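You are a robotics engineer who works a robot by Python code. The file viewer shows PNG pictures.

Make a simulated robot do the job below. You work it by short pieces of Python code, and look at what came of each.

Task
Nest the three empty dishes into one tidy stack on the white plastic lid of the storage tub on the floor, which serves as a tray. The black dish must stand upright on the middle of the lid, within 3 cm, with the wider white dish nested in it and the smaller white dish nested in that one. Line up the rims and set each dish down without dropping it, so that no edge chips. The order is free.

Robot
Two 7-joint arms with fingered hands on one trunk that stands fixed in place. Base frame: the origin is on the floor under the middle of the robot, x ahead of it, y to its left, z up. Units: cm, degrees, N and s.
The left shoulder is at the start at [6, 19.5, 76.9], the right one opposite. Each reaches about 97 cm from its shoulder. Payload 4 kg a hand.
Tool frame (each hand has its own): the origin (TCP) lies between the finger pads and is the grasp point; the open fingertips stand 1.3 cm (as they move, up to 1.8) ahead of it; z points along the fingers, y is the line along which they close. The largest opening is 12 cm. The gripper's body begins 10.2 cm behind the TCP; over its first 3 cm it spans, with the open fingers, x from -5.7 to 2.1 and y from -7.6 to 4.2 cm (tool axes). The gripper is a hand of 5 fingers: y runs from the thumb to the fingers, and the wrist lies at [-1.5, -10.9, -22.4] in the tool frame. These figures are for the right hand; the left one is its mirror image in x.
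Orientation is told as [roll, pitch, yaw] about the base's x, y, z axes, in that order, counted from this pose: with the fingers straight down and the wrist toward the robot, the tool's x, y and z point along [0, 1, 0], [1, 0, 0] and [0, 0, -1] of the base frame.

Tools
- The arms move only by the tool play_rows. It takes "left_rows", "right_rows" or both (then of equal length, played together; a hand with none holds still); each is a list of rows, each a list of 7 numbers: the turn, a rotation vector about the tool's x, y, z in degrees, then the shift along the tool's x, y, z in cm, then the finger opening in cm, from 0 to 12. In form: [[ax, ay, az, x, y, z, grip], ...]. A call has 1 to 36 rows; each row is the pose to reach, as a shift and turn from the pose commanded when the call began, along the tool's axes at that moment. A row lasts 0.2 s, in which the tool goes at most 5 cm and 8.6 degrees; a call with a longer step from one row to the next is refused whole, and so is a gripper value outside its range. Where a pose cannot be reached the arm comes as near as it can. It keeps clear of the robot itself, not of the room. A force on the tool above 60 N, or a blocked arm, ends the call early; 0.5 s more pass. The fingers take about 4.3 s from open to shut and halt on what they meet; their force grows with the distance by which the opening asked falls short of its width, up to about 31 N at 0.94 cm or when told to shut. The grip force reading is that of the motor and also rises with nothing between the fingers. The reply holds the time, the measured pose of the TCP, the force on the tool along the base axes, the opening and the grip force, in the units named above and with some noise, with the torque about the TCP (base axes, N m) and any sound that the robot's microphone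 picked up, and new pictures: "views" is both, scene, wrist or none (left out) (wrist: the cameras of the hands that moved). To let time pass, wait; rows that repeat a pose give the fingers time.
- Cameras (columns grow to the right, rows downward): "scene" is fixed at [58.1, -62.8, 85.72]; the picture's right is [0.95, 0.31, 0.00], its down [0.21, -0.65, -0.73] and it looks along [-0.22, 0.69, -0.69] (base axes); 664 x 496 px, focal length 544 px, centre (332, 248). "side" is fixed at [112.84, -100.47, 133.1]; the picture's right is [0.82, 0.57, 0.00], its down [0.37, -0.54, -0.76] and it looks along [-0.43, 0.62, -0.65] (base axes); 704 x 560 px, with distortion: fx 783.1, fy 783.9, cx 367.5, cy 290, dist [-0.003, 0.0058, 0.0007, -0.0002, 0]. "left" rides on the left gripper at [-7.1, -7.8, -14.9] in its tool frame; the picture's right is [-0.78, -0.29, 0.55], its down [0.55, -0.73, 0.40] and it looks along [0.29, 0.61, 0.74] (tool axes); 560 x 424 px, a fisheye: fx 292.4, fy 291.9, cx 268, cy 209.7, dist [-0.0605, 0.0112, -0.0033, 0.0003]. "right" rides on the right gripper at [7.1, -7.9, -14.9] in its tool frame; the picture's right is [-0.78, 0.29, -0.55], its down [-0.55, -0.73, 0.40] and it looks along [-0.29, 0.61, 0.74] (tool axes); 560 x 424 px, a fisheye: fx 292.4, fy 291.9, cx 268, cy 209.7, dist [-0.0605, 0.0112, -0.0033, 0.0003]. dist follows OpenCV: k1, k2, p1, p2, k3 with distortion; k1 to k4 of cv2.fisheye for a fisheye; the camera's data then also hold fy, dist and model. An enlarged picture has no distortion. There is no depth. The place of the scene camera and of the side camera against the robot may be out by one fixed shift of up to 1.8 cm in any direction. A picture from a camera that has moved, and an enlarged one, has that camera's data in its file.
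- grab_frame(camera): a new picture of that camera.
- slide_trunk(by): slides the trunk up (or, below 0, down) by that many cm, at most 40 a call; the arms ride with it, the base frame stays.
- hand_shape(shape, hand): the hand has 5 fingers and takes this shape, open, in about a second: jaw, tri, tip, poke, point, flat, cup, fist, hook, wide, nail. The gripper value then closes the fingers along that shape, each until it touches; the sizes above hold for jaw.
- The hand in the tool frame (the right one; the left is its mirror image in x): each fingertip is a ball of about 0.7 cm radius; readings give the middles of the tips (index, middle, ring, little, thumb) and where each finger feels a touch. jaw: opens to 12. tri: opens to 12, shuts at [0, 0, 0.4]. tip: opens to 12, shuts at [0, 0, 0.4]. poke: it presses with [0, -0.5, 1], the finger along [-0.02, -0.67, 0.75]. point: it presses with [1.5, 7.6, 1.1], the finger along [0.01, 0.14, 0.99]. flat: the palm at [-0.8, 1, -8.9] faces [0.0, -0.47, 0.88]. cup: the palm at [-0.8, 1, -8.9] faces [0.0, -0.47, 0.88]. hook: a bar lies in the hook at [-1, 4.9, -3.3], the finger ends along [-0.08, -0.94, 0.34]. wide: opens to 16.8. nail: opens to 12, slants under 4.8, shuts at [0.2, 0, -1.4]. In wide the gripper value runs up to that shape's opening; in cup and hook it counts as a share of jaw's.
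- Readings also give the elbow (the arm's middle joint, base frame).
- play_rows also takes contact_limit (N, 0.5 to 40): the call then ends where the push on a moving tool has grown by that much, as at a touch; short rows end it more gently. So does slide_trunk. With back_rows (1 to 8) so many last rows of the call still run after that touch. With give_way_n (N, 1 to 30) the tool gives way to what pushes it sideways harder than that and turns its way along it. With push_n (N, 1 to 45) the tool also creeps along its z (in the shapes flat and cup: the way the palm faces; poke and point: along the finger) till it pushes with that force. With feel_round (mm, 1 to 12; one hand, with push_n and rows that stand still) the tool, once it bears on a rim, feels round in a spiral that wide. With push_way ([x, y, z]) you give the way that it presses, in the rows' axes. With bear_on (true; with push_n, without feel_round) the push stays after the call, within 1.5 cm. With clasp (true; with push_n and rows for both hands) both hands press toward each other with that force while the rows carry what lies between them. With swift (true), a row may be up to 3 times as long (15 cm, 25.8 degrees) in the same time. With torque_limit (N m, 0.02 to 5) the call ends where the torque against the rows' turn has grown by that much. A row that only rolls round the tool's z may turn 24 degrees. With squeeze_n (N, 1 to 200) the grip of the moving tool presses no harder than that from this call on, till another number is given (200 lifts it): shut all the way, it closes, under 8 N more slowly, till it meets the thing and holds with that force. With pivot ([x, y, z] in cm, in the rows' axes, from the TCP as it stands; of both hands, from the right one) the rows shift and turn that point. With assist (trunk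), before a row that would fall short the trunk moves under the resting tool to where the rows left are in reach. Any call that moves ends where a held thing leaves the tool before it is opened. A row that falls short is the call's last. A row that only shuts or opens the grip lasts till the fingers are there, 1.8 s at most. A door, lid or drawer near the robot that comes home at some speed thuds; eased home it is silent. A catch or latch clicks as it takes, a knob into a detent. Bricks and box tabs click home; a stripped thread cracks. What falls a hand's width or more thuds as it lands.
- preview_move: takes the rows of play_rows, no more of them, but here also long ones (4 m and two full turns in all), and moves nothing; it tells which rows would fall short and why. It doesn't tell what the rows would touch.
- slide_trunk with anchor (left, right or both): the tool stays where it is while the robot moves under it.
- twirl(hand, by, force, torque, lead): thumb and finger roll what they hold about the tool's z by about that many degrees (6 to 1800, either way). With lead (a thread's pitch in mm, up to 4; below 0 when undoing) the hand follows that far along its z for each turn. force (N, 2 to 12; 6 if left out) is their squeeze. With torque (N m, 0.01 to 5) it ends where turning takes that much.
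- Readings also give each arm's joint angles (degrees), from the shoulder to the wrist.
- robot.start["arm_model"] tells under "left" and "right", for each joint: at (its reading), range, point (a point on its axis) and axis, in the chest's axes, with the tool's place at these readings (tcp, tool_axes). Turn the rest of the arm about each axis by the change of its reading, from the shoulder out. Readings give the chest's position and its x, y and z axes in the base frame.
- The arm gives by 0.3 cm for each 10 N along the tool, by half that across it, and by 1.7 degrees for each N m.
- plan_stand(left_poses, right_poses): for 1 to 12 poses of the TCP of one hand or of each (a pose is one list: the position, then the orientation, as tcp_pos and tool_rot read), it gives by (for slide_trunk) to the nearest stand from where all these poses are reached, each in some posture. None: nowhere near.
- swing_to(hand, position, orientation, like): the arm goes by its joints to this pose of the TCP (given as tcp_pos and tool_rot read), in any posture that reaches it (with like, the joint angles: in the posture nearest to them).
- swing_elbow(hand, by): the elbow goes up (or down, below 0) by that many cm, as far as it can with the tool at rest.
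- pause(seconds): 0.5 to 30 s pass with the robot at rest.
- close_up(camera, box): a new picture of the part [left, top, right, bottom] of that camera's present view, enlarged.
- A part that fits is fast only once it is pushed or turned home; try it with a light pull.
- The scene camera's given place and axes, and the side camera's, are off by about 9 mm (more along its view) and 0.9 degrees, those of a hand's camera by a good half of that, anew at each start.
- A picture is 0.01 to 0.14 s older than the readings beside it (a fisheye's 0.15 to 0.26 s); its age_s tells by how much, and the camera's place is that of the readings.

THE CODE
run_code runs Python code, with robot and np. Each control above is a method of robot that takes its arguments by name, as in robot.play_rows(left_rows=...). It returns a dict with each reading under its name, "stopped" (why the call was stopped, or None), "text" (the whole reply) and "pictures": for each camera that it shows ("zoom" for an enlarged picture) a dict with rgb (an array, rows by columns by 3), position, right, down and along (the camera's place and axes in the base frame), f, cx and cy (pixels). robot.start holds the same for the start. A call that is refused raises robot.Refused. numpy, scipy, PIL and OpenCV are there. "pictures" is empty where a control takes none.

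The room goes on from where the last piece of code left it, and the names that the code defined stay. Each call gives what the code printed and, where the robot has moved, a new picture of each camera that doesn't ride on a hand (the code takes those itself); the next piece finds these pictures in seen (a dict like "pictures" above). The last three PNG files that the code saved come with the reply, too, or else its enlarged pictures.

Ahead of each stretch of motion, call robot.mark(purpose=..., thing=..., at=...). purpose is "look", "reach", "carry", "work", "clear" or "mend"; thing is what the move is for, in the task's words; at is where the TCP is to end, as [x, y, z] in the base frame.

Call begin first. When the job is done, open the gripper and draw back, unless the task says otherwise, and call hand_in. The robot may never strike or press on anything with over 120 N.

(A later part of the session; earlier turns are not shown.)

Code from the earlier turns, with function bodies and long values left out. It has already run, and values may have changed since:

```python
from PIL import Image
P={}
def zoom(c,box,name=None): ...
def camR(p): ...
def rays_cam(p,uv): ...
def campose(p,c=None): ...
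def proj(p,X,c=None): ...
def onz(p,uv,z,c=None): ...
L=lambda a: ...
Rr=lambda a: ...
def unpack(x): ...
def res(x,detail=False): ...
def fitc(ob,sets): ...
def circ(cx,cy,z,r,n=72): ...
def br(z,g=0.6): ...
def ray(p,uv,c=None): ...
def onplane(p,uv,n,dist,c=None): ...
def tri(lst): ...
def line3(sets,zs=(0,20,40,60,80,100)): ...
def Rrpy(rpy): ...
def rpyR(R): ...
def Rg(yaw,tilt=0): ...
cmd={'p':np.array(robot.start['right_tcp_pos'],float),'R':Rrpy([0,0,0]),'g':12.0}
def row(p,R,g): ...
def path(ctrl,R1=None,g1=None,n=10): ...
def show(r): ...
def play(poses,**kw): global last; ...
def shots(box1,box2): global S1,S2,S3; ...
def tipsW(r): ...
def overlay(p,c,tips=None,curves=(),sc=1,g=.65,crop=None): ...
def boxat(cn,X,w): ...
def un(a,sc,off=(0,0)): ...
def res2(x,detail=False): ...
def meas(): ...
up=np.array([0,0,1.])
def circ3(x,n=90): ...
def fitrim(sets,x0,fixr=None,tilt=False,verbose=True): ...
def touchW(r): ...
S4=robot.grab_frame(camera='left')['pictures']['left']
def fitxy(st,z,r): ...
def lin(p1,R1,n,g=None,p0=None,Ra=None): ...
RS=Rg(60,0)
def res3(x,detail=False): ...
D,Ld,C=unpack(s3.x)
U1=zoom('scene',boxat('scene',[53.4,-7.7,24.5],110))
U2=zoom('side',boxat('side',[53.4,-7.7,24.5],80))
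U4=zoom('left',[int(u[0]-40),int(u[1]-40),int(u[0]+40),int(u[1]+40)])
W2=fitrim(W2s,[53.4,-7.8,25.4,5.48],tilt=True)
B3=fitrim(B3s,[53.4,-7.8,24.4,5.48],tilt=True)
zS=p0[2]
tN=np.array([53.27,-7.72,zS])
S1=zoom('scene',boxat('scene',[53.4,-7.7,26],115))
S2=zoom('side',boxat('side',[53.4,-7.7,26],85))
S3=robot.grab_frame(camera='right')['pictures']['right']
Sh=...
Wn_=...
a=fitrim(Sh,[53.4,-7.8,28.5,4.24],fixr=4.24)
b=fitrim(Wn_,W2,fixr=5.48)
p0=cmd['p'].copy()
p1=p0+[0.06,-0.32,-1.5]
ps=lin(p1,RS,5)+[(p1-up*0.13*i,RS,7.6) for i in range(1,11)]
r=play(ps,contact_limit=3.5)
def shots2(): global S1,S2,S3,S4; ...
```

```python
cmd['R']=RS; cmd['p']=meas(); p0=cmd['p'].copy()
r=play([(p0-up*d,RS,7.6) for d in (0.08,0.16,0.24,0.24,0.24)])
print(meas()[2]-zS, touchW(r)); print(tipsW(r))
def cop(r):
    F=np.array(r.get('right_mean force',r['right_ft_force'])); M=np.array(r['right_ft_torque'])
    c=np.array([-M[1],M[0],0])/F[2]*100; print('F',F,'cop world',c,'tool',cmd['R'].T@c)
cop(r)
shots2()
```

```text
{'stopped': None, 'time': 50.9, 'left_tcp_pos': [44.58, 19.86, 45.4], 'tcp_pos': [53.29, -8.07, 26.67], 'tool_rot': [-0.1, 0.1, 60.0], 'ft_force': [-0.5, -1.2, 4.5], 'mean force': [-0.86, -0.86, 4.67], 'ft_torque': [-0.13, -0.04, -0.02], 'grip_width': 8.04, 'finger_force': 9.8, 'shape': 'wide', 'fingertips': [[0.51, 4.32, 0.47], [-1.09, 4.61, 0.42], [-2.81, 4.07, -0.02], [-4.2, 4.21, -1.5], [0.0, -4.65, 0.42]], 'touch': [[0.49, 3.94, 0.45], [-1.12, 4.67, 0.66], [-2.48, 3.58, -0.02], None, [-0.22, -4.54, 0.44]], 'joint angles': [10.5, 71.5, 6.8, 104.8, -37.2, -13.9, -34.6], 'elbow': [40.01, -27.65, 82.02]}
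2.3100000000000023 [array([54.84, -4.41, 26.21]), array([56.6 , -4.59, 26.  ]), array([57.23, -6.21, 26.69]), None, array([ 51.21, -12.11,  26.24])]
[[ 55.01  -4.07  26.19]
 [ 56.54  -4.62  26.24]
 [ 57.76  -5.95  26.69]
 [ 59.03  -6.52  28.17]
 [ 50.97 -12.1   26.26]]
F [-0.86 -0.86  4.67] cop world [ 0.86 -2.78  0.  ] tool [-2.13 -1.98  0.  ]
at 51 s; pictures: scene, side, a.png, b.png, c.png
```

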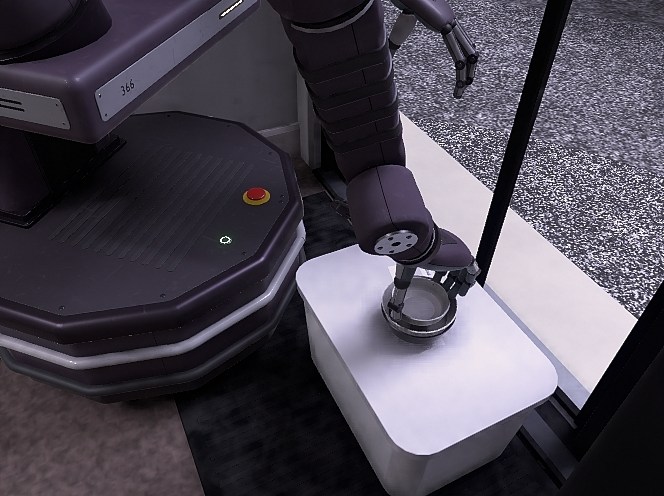

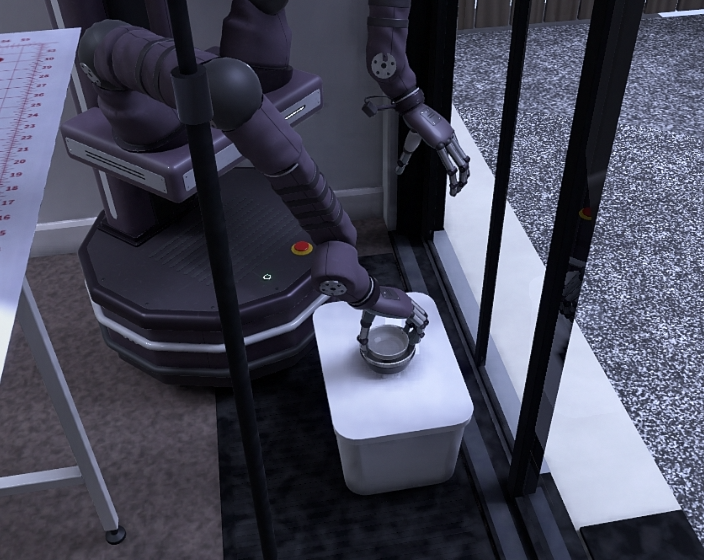

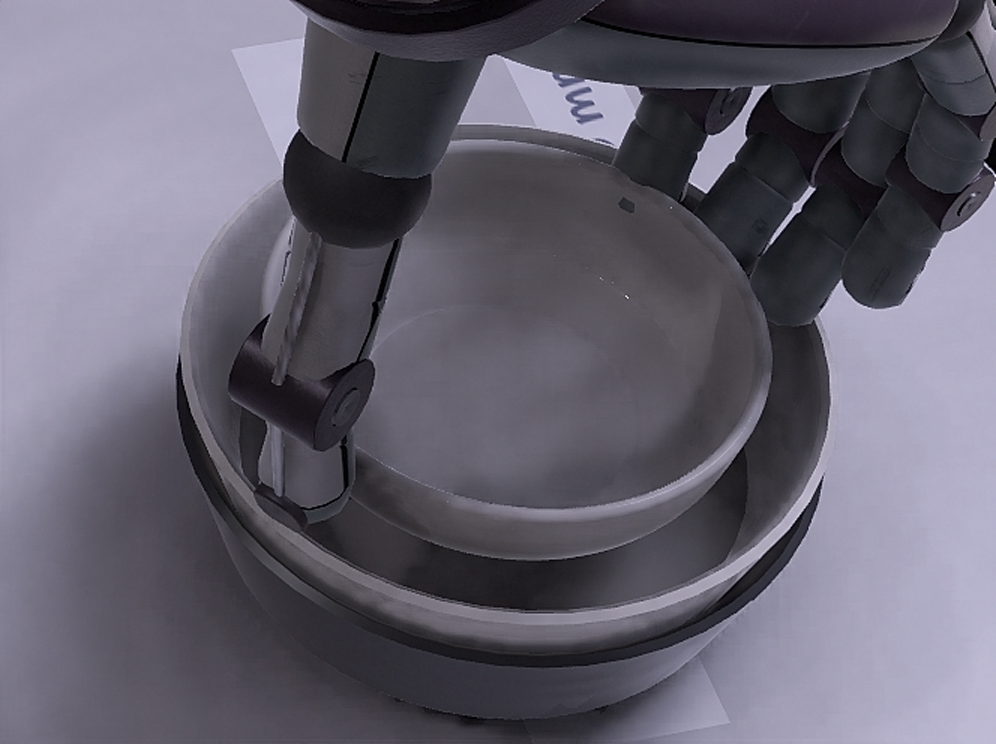

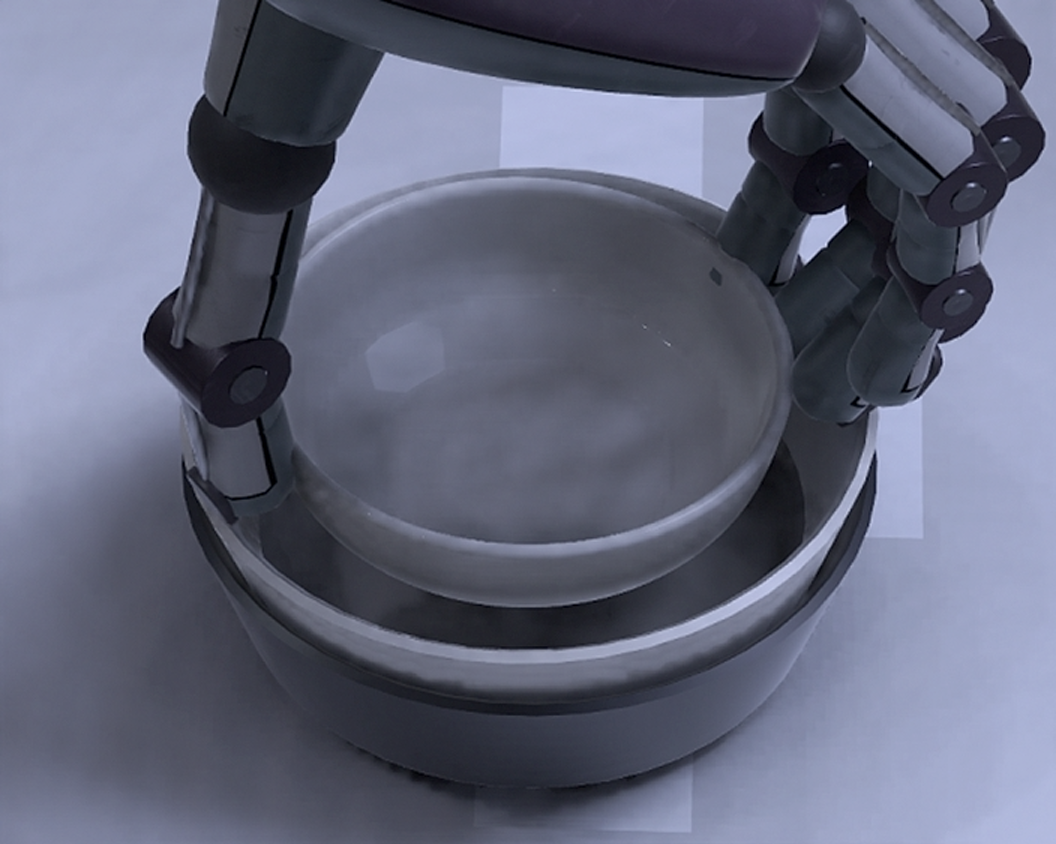

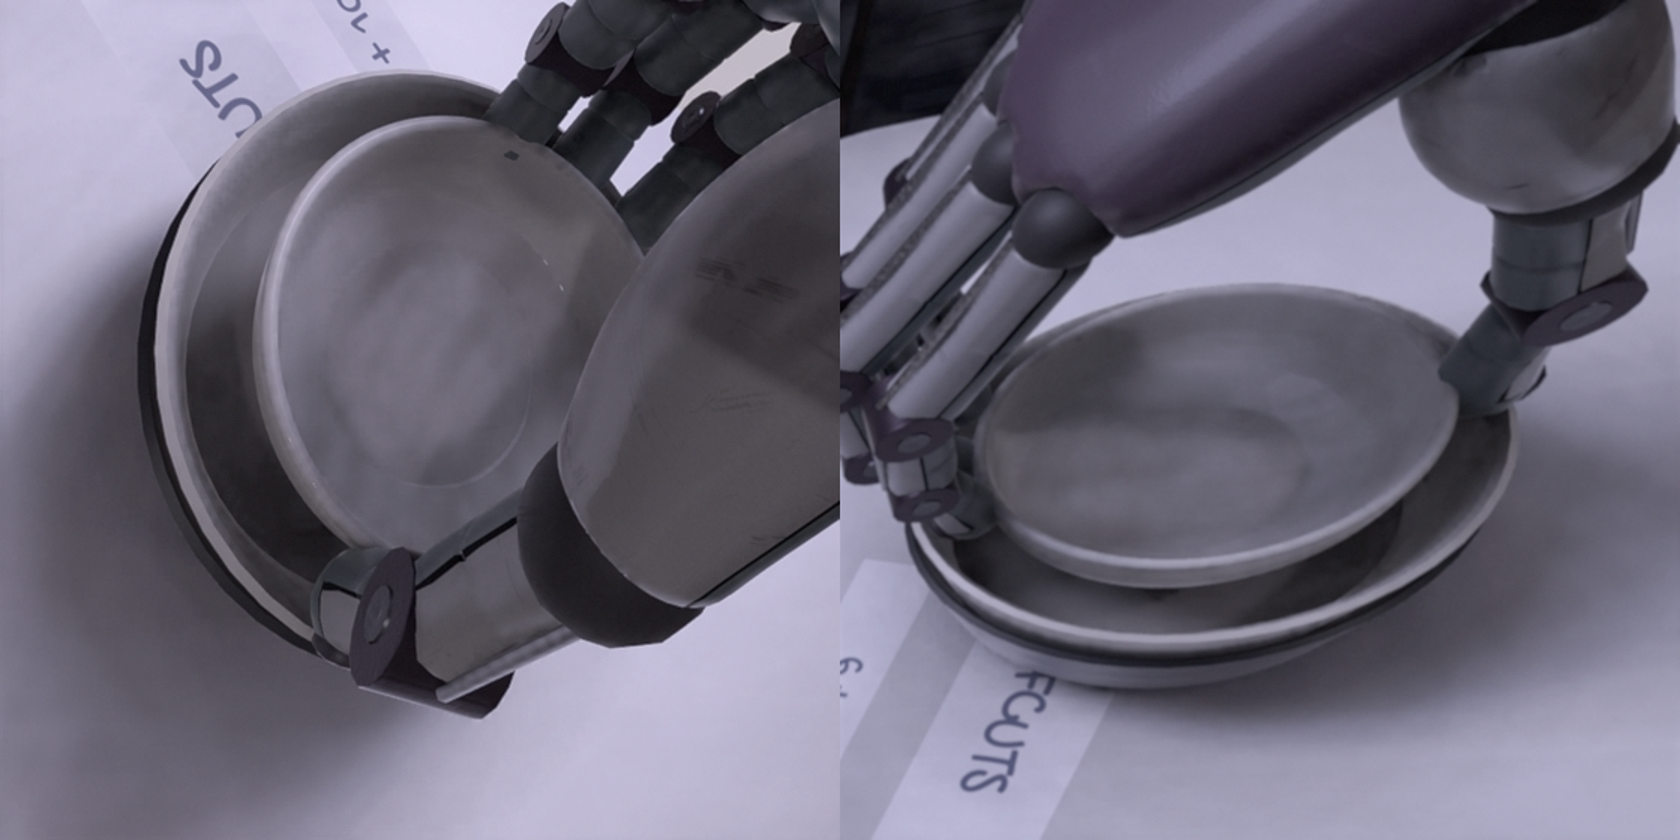

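```python
Sh=[('scene',S1,un([(262,295),(272,252),(455,141),(500,139),(560,148),(615,167),(700,218),(752,280),(772,355),(755,425),(705,478),(630,511),(540,519),(450,504),(370,466)],1.5)),
('side',S2,un([(302,259),(360,217),(440,186),(525,177),(610,187),(690,219),(760,279),(793,365),(778,438),(722,505),(635,545),(535,557),(435,542),(355,506),(300,455)],1.5)),
('right',S3,un([(262,315),(274,240),(310,178),(370,130),(440,115),(480,119),(555,150),(615,205),(275,405),(315,485)],1.5))]
Wn_=[('scene',S1,un([(181,340),(195,272),(250,200),(470,124),(560,130),(190,410),(232,488),(310,556),(410,603),(520,623),(630,611),(725,572),(800,497),(831,395),(820,335)],1.5)),
('side',S2,un([(181,430),(400,186),(520,167),(640,180),(225,540),(275,595),(355,638),(445,658),(535,663),(640,650),(750,608),(830,540),(876,430)],1.5)),
('right',S3,un([(490,92),(400,70),(310,85),(240,138),(185,215),(156,310),(163,420),(205,525),(275,610)],1.5))]
a=fitrim(Sh,[53.4,-7.8,26.7,4.24],fixr=4.24); b=fitrim(Wn_,W2,fixr=5.48); print(a-b,'tool',RS.T@(a-b)[:3])
fitrim(Wn_,W2,fixr=5.48,tilt=True)
print('foot z',a[2]-(D['S'][2]-Ld[2]))
fl=fitrim([('scene',U1,un([(236,390),(270,315),(340,263),(460,235),(560,249),(660,296),(735,370),(762,455),(755,520)],1.5)),('side',U2,un([(250,480),(290,392),(370,332),(460,299),(540,291),(640,303),(730,343),(800,410),(826,490)],1.5)),('left',U4,un([(122,530),(150,468),(220,418),(300,395),(380,389),(460,407),(520,442),(547,500)],1.5))],[53.4,-7.8,23.2,4.34])
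```

```text
[53.47 -7.9  26.65  4.24  0.    0.  ] rms 0.048
[53.39 -7.79 25.49  5.48  0.    0.  ] rms 0.074
[ 0.08 -0.11  1.16 -1.24  0.    0.  ] tool [-0.13 -0.05 -1.16]
[53.4  -7.76 25.49  5.48  1.06 -0.77] rms 0.057
foot z 23.72848930671754
[53.5  -7.76 23.2   4.33  0.    0.  ] rms 0.056
at 51 s; pictures: none, as the robot has not moved
```

```python
pC=cmd['p'].copy(); piv=np.array([-0.5,4.7,0.45]); ey=RS[:,1]; ex=RS[:,0]
def tp(s,ang,dz,g=7.6,sx=0.0):
    R=Rg(60,-ang); return (pC+RS@piv+ey*s+ex*sx+up*dz-R@piv,R,g)
r=play([tp(0.08,0,0.15),tp(0.2,0.4,0.2,sx=.03),tp(0.32,1.2,0.2,sx=.06),tp(0.38,2.2,0.2,sx=.1)])
r=play([tp(0.38+0.02*i,2.2+0.6*i,0.2,sx=.1) for i in range(1,9)],contact_limit=2.5)
print(touchW(r)); print(tipsW(r)); cop(r)
shots2()
```

```text
{'stopped': None, 'time': 52.1, 'left_tcp_pos': [44.57, 19.86, 45.41], 'tcp_pos': [53.48, -7.7, 26.76], 'tool_rot': [0.0, -1.5, 59.9], 'ft_force': [-0.4, -2.8, 6.7], 'ft_torque': [-0.38, 0.14, 0.04], 'grip_width': 8.04, 'finger_force': 10.2, 'shape': 'wide', 'fingertips': [[0.62, 4.26, 0.52], [-1.13, 4.46, 0.49], [-2.81, 4.07, -0.02], [-4.2, 4.21, -1.5], [-0.13, -4.79, 0.33]], 'touch': [[0.47, 3.9, 0.36], [-0.87, 3.96, 0.35], [-2.51, 3.47, -0.03], None, [-0.32, -4.75, 0.59]], 'joint angles': [12.2, 71.6, 8.0, 105.1, -38.6, -14.7, -34.6], 'elbow': [40.04, -28.58, 81.75]}
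{'stopped': "stopped in row 4 (right hand): the force on the tool changed by as much as was asked; the commanded pose now lies on the row's line, as far along as the tool got", 'time': 53.3, 'left_tcp_pos': [44.59, 19.87, 45.41], 'tcp_pos': [53.47, -7.71, 27.04], 'tool_rot': [-0.2, -2.1, 59.9], 'ft_force': [0.7, -0.1, 1.5], 'ft_torque': [-0.12, 0.04, 0.04], 'grip_width': 7.85, 'finger_force': 10.4, 'shape': 'wide', 'fingertips': [[0.62, 4.26, 0.52], [-1.15, 4.52, 0.5], [-2.77, 3.96, -0.02], [-4.2, 4.21, -1.5], [0.09, -4.62, 0.39]], 'touch': [[0.53, 3.95, 0.37], [-0.82, 4.02, 0.28], [-2.52, 3.53, -0.06], None, [0.05, -4.55, 0.26]], 'joint angles': [12.8, 71.5, 8.3, 105.4, -39.0, -15.2, -34.8], 'elbow': [39.68, -28.81, 81.85]}
[array([55.  , -4.02, 26.81]), array([56.2 , -4.64, 26.91]), array([57.42, -5.92, 27.24]), None, array([ 51.15, -11.61,  26.61])]
[[ 55.08  -3.7   26.67]
 [ 56.74  -4.36  26.71]
 [ 57.85  -5.68  27.21]
 [ 59.18  -6.22  28.71]
 [ 51.09 -11.65  26.48]]
F [ 0.7 -0.1  1.5] cop world [-2.67 -8.    0.  ] tool [-1.71 -8.25 -0.3 ]
at 53 s; pictures: scene, side, a.png, b.png, c.png
```

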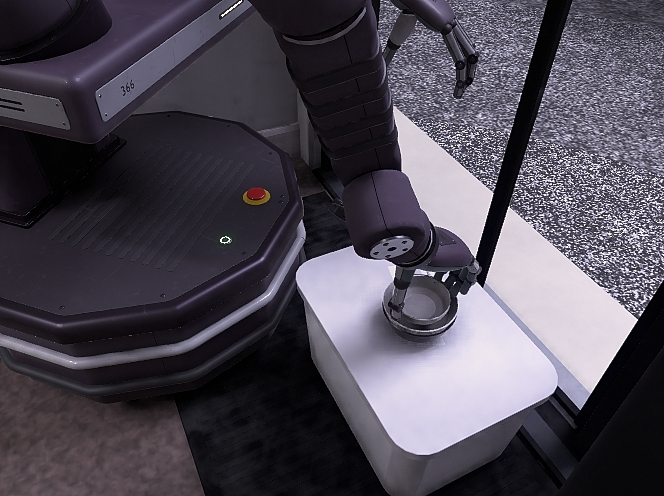

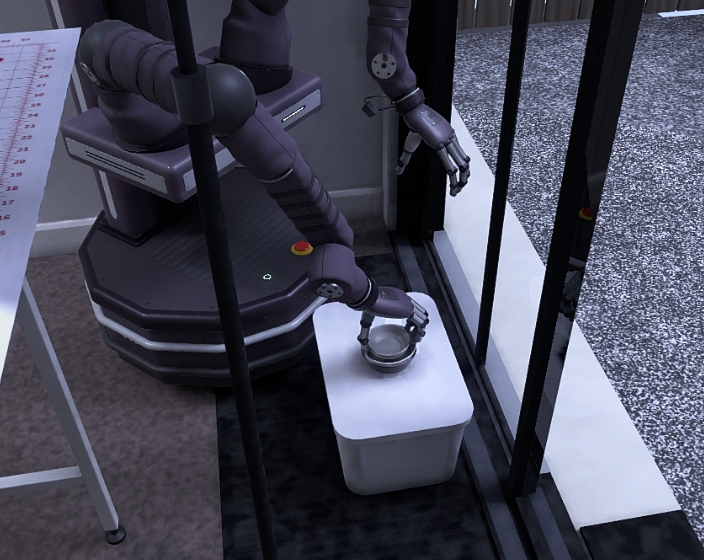

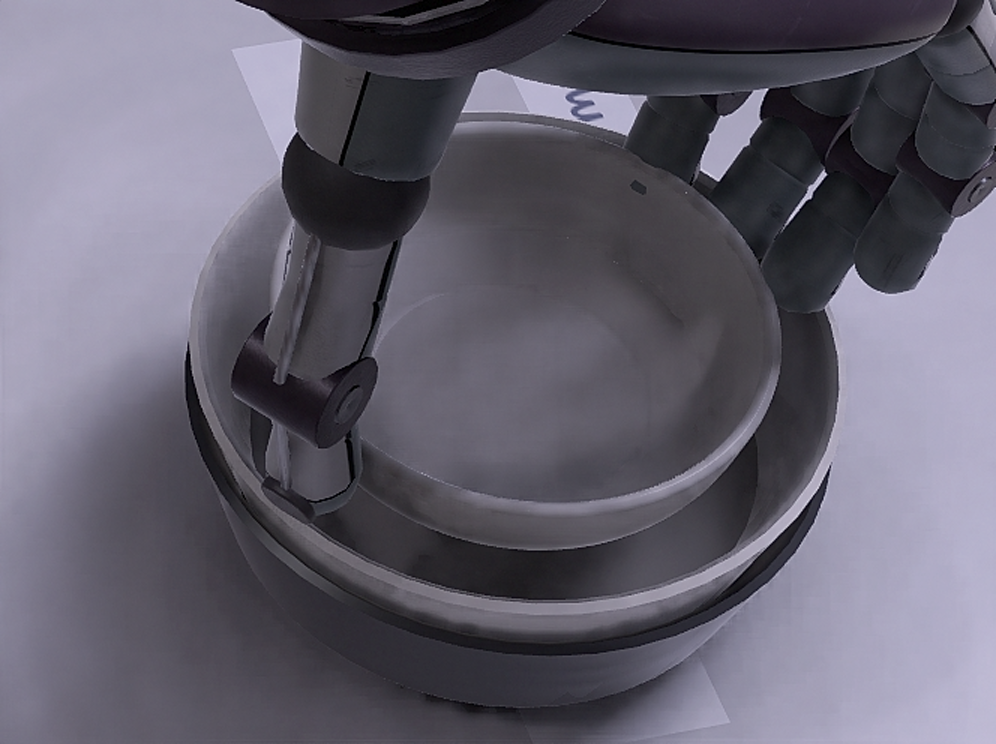

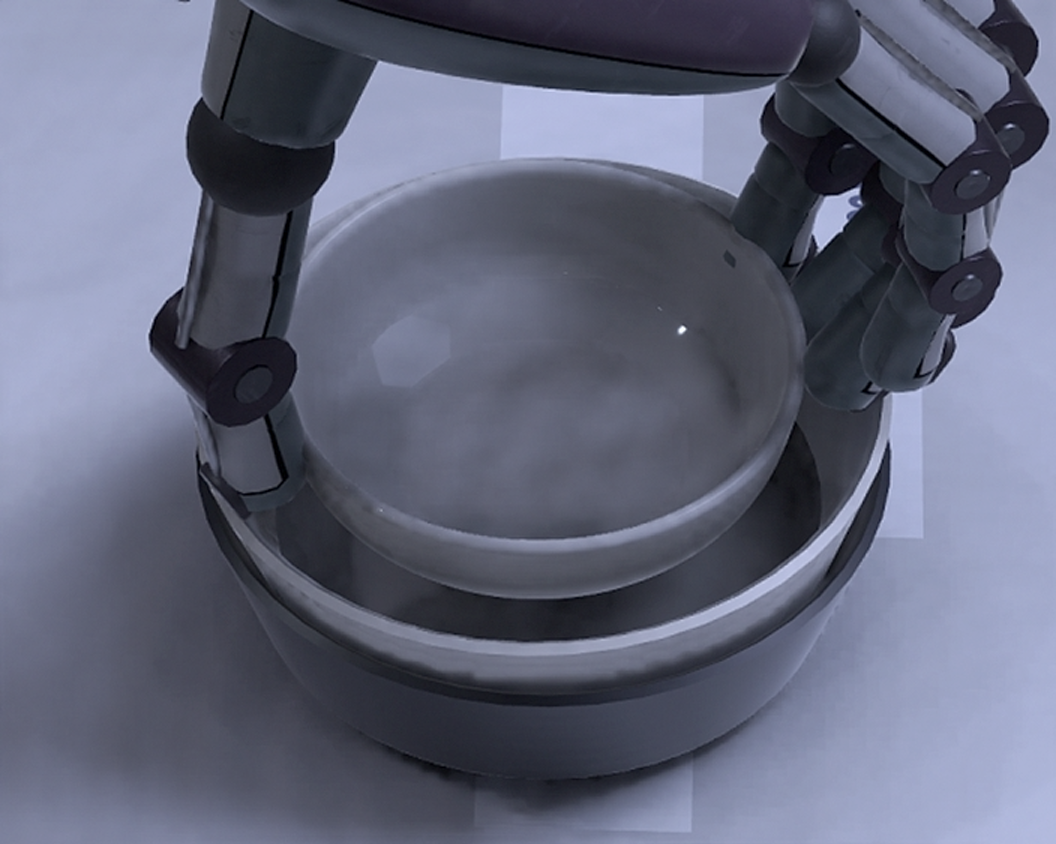

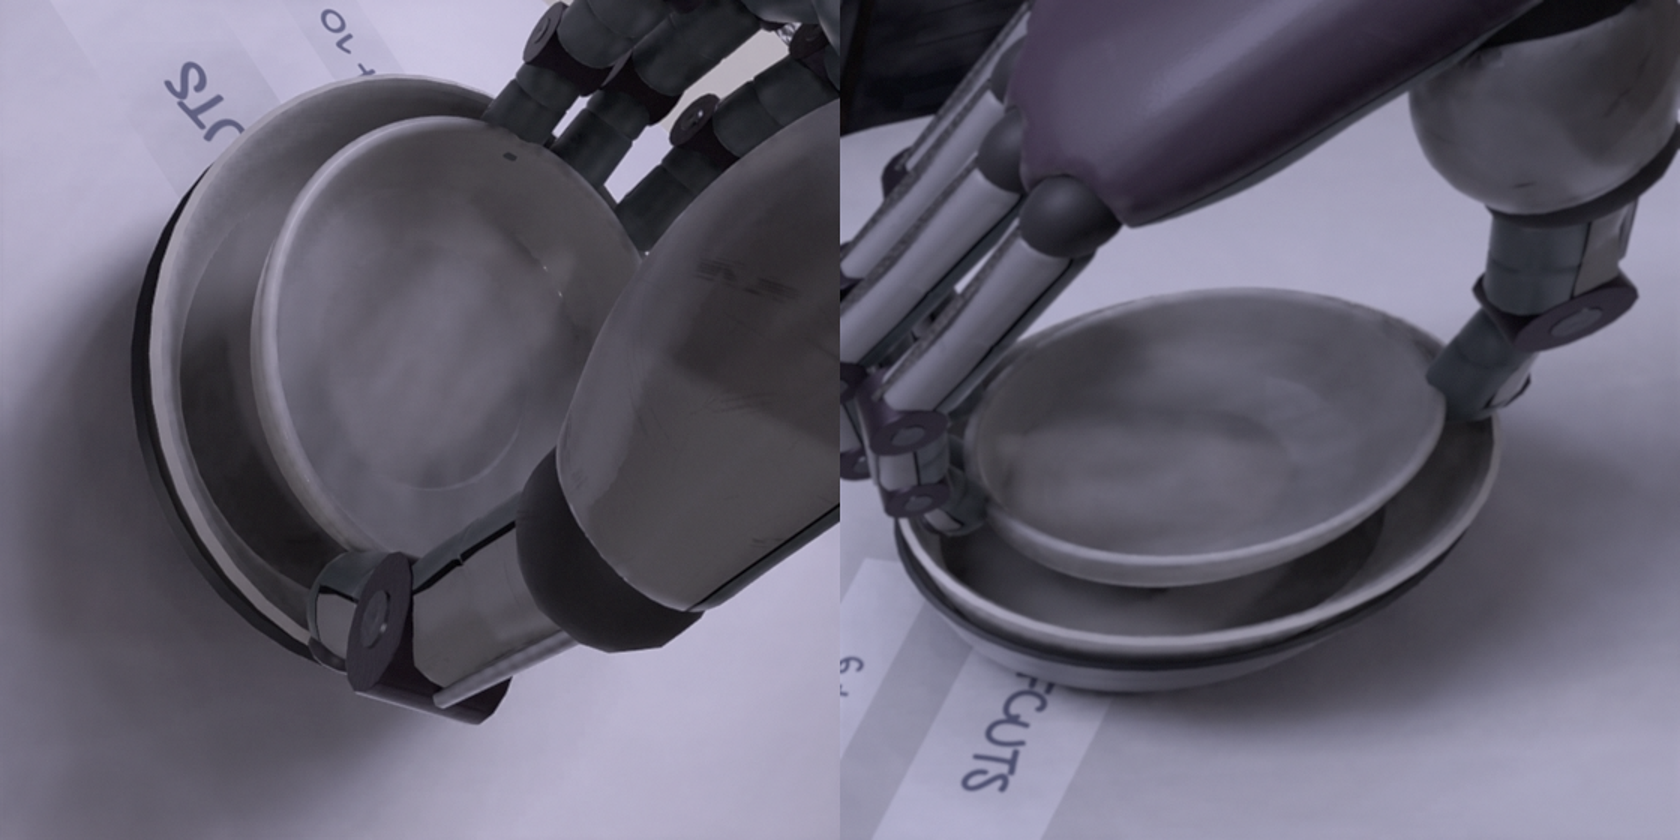

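```python
cmd['R']=Rg(60,-2.3); cmd['p']=meas()
pivT=np.array([0,-4.9,0.9]); aT=cmd['p']+cmd['R']@pivT
def tq(s,ang,dz,g=7.6,sx=0.0):
    R=Rg(60,ang); return (aT+ey*s+ex*sx+up*dz-R@pivT,R,g)
r=play([tq(0,-1.9,0.15),tq(-0.1,-1.2,0.22),tq(-0.3,-0.4,0.22,sx=.05),tq(-0.48,0.4,0.22,sx=.1),tq(-0.55,1.2,0.2,sx=.13)])
r=play([tq(-0.55,1.2+0.65*i,0.2-0.01*i,sx=.13) for i in range(1,11)],contact_limit=2.5)
print(touchW(r)); print(tipsW(r)); cop(r)
shots2()
```

```text
{'stopped': None, 'time': 55.0, 'left_tcp_pos': [44.58, 19.86, 45.41], 'tcp_pos': [53.07, -8.14, 26.87], 'tool_rot': [-0.3, 1.2, 59.7], 'ft_force': [-0.5, 0.8, -0.8], 'ft_torque': [0.0, 0.0, 0.01], 'grip_width': 8.07, 'finger_force': 9.2, 'shape': 'wide', 'fingertips': [[0.63, 4.43, 0.43], [-1.16, 4.63, 0.48], [-2.75, 4.05, 0.0], [-4.2, 4.21, -1.5], [-0.06, -4.84, 0.41]], 'touch': [[0.59, 3.9, 0.46], None, [-2.51, 3.45, 0.06], None, [0.18, -4.25, 0.02]], 'joint angles': [9.0, 71.3, 5.7, 104.9, -35.6, -13.9, -34.7], 'elbow': [40.15, -26.88, 82.23]}
{'stopped': "stopped in row 7 (right hand): the force on the tool changed by as much as was asked; the commanded pose now lies on the row's line, as far along as the tool got", 'time': 56.8, 'left_tcp_pos': [44.59, 19.86, 45.4], 'tcp_pos': [53.1, -7.96, 26.61], 'tool_rot': [-0.4, 4.6, 59.7], 'ft_force': [0.5, -0.2, -0.2], 'ft_torque': [0.02, -0.04, 0.01], 'grip_width': 7.86, 'finger_force': 9.6, 'shape': 'wide', 'fingertips': [[0.63, 4.43, 0.43], [-1.23, 4.53, 0.48], [-2.76, 4.1, 0.0], [-4.2, 4.21, -1.5], [0.02, -4.64, 0.41]], 'touch': [[0.56, 3.91, 0.37], [-0.94, 4.35, 0.33], [-2.53, 3.65, -0.05], None, [0.13, -4.22, 0.05]], 'joint angles': [4.8, 71.8, 3.3, 103.4, -32.3, -11.5, -33.9], 'elbow': [40.44, -24.29, 82.99]}
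[array([54.57, -4.34, 25.92]), array([56.09, -4.71, 25.94]), array([57.12, -6.09, 26.38]), None, array([ 50.86, -11.53,  26.9 ])]
[[ 54.77  -3.86  25.82]
 [ 56.42  -4.72  25.78]
 [ 57.55  -5.82  26.3 ]
 [ 58.9   -6.34  27.8 ]
 [ 50.74 -11.97  26.57]]
F [ 0.5 -0.2 -0.2] cop world [-20. -10.  -0.] tool [ 12.23 -18.66   1.42]
at 57 s; pictures: scene, side, a.png, b.png, c.png
```

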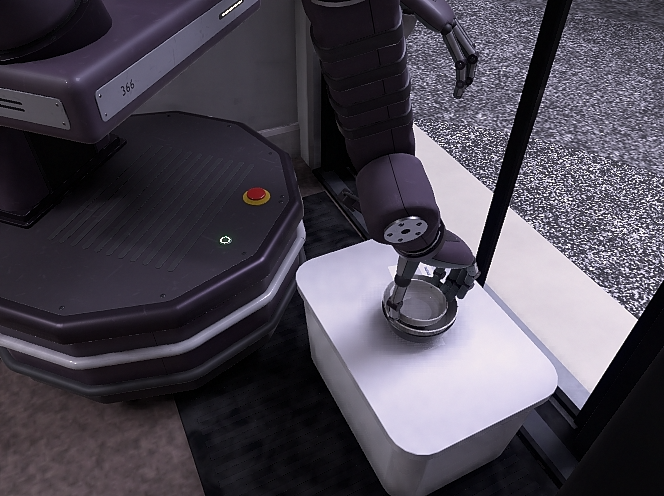

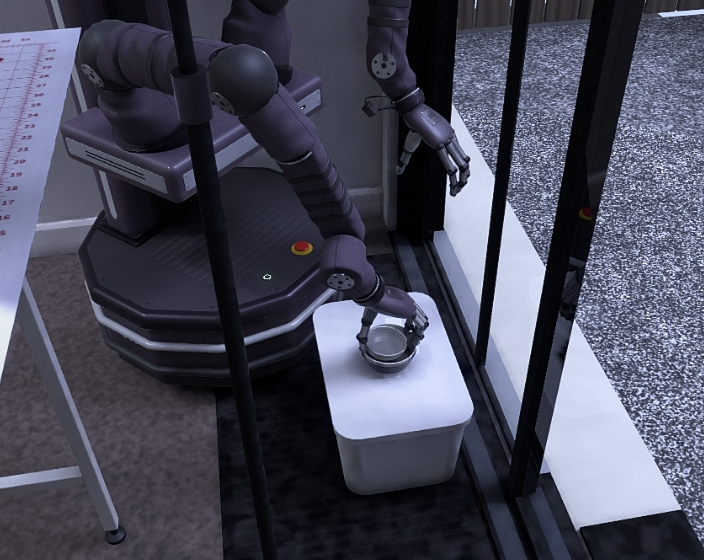

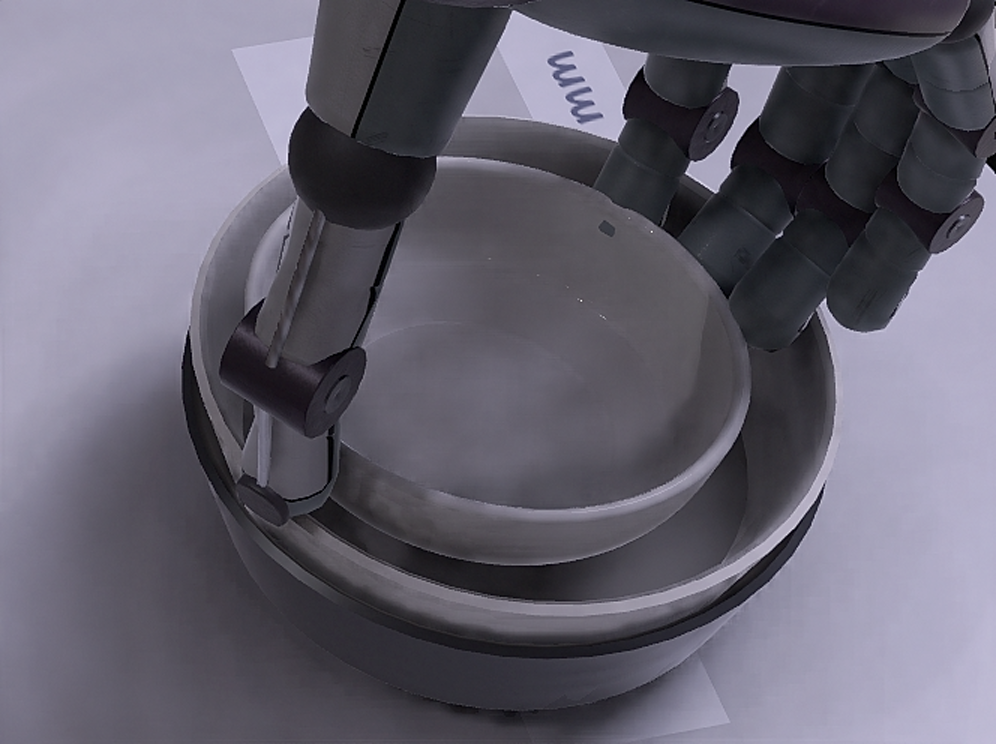

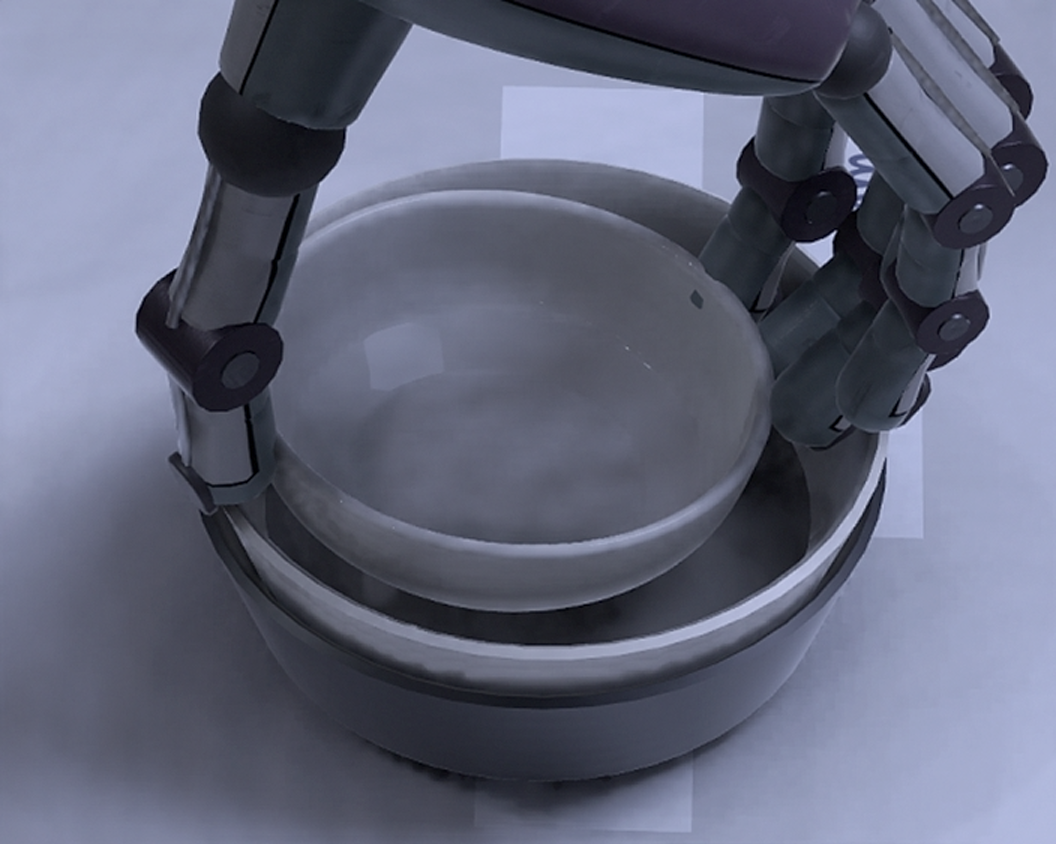

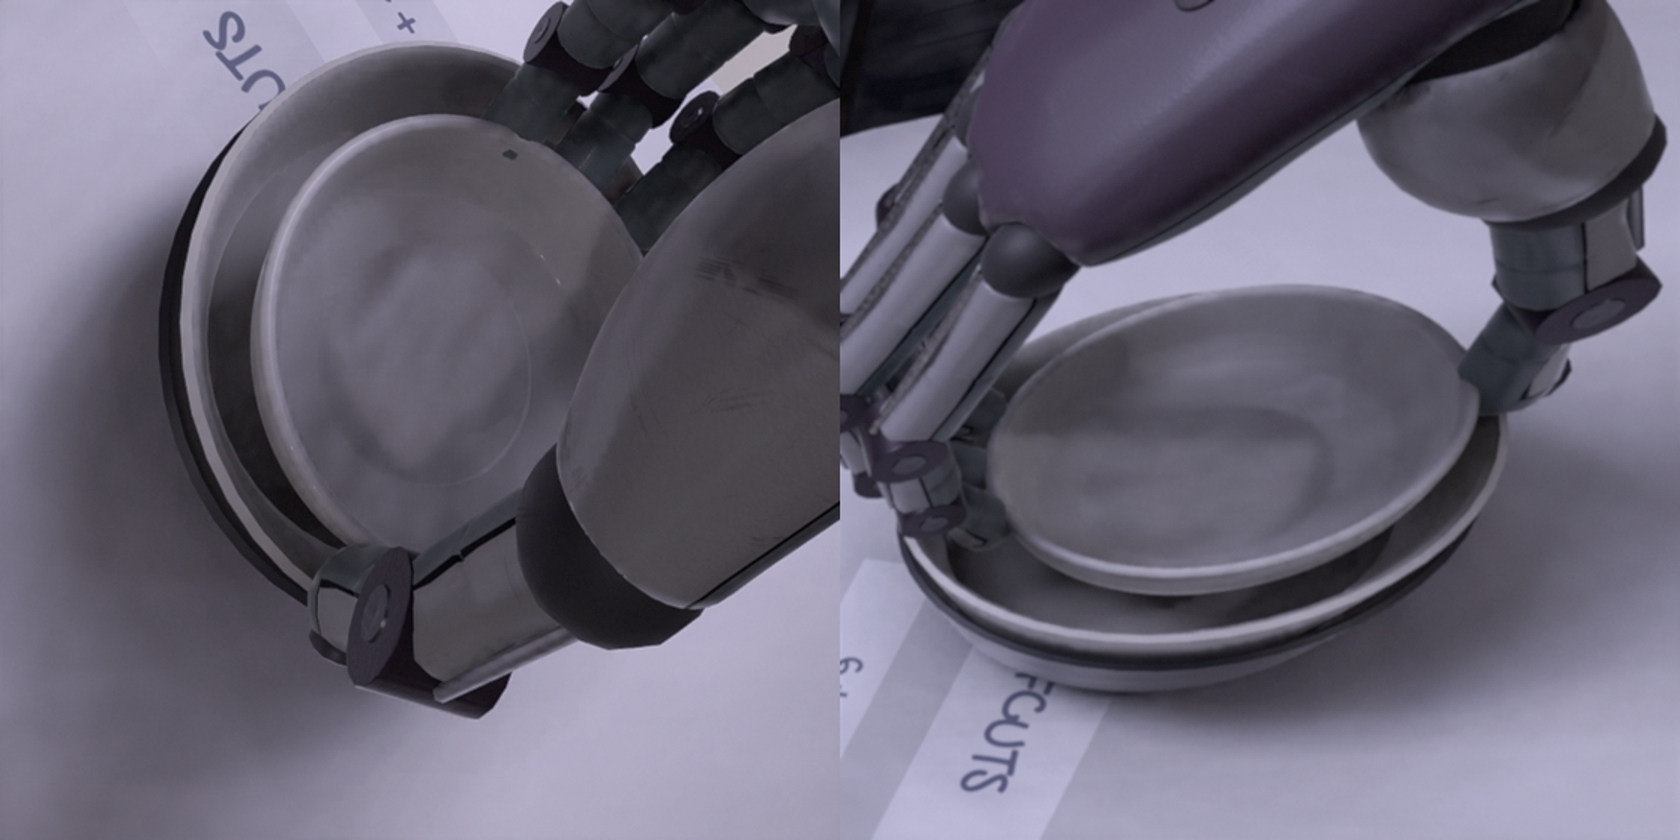

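```python
Sh=[('scene',S1,un([(245,295),(256,248),(285,211),(445,156),(490,159),(545,171),(595,190),(680,242),(730,303),(751,380),(733,443),(685,490),(610,518),(520,522),(430,502),(350,459)],1.5)),
('side',S2,un([(302,243),(355,212),(420,194),(490,189),(560,197),(630,220),(700,262),(750,320),(773,395),(755,462),(700,517),(610,551),(520,558),(420,540),(340,503),(285,450)],1.5)),
('right',S3,un([(261,315),(273,240),(309,178),(369,130),(440,114),(480,118),(555,150),(615,205),(274,405),(314,485)],1.5)),
('left',S4,un(np.array([(995,455),(1015,400),(1080,345),(1180,299),(1290,284),(1390,298),(1455,345),(1475,425),(1440,480),(1360,535),(1270,567),(1170,580),(1080,564),(1020,525)])-[840,0],1.5))]
Wn_=[('scene',S1,un([(190,320),(205,255),(255,188),(470,116),(560,125),(610,140),(700,184),(197,390),(232,470),(310,549),(410,595),(520,615),(630,607),(725,574),(805,497),(837,395),(825,325)],1.5)),
('side',S2,un([(320,213),(400,177),(520,158),(640,170),(720,198),(245,540),(290,592),(365,632),(450,653),(545,659),(650,647),(760,606),(840,538),(886,445)],1.5)),
('right',S3,un([(515,62),(430,41),(340,57),(265,112),(210,195),(181,300),(186,405),(228,510),(290,585)],1.5)),
('left',S4,un(np.array([(905,540),(935,585),(1000,622),(1080,642),(1170,647),(1270,632),(1370,595),(1450,543),(1497,480),(1505,430),(1060,332),(1160,298)])-[840,0],1.5))]
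Bk_=[('scene',S1,un([(181,385),(193,455),(235,530),(300,592),(390,637),(480,655),(550,658),(640,645),(730,608),(795,550),(822,495)],1.5)),
('side',S2,un([(203,520),(225,570),(275,625),(350,672),(440,700),(540,709),(650,698),(760,657),(840,590),(878,520),(887,470)],1.5)),
('right',S3,un([(235,138),(190,198),(165,270),(158,350),(170,440),(210,525),(280,592)],1.5))]
a=fitrim(Sh,[53.4,-7.8,26.7,4.24],fixr=4.24,tilt=True); b=fitrim(Wn_,W2,fixr=5.48,tilt=True); c=fitrim(Bk_,B3,fixr=5.48,tilt=True); print(a-b,'tool',RS.T@(a-b)[:3], RS.T@np.r_[(a-b)[4:],0]); print(b-c)
```

```text
[53.22 -8.09 26.54  4.24 -4.5   2.88] rms 0.073
[53.48 -7.58 25.52  5.48  1.09  0.52] rms 0.056
[53.52 -7.58 24.18  5.48 -0.75 -1.85] rms 0.036
[-0.26 -0.51  1.02 -1.24 -5.6   2.36] tool [-0.03 -0.57 -1.02] [ 6.03 -0.75  0.  ]
[-0.04 -0.    1.33  0.    1.85  2.37]
at 57 s; pictures: none, as the robot has not moved
```

```python
cmd['R']=Rg(60,4.7); cmd['p']=meas(); p0=cmd['p'].copy()
r=play([(p0-up*d-ey*s_,Rg(60,a_),7.6) for d,s_,a_ in ((0.04,0.08,4.8),(0.11,0.15,4.95),(0.17,0.18,5.1),(0.22,0.18,5.2),(0.22,0.18,5.2),(0.22,0.18,5.2))])
print(touchW(r)); print(tipsW(r)); cop(r)
shots2()
```

```text
{'stopped': None, 'time': 58.1, 'left_tcp_pos': [44.58, 19.86, 45.4], 'tcp_pos': [53.15, -8.09, 26.59], 'tool_rot': [-0.3, 5.3, 59.5], 'ft_force': [0.4, 0.5, 4.6], 'mean force': [0.36, 0.36, 4.96], 'ft_torque': [0.14, -0.14, 0.04], 'grip_width': 7.85, 'finger_force': 9.2, 'shape': 'wide', 'fingertips': [[0.63, 4.43, 0.43], [-1.23, 4.53, 0.48], [-2.76, 4.1, 0.0], [-4.2, 4.21, -1.5], [0.02, -4.64, 0.41]], 'touch': [[0.68, 3.89, 0.32], [-1.15, 5.05, 0.31], [-2.53, 3.6, 0.02], None, [0.15, -4.21, 0.11]], 'joint angles': [4.1, 71.9, 2.7, 103.1, -31.7, -11.2, -33.7], 'elbow': [40.66, -24.19, 82.96]}
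[array([54.52, -4.43, 25.91]), array([56.68, -4.37, 25.82]), array([57.15, -6.29, 26.25]), None, array([ 50.89, -11.63,  26.87])]
[[ 54.83  -4.01  25.75]
 [ 56.48  -4.87  25.7 ]
 [ 57.6   -5.97  26.23]
 [ 58.96  -6.48  27.72]
 [ 50.77 -12.09  26.61]]
F [0.36 0.36 4.96] cop world [2.82 2.82 0.  ] tool [-1.03  3.84 -0.35]
at 58 s; pictures: scene, side, a.png, b.png, c.png
```

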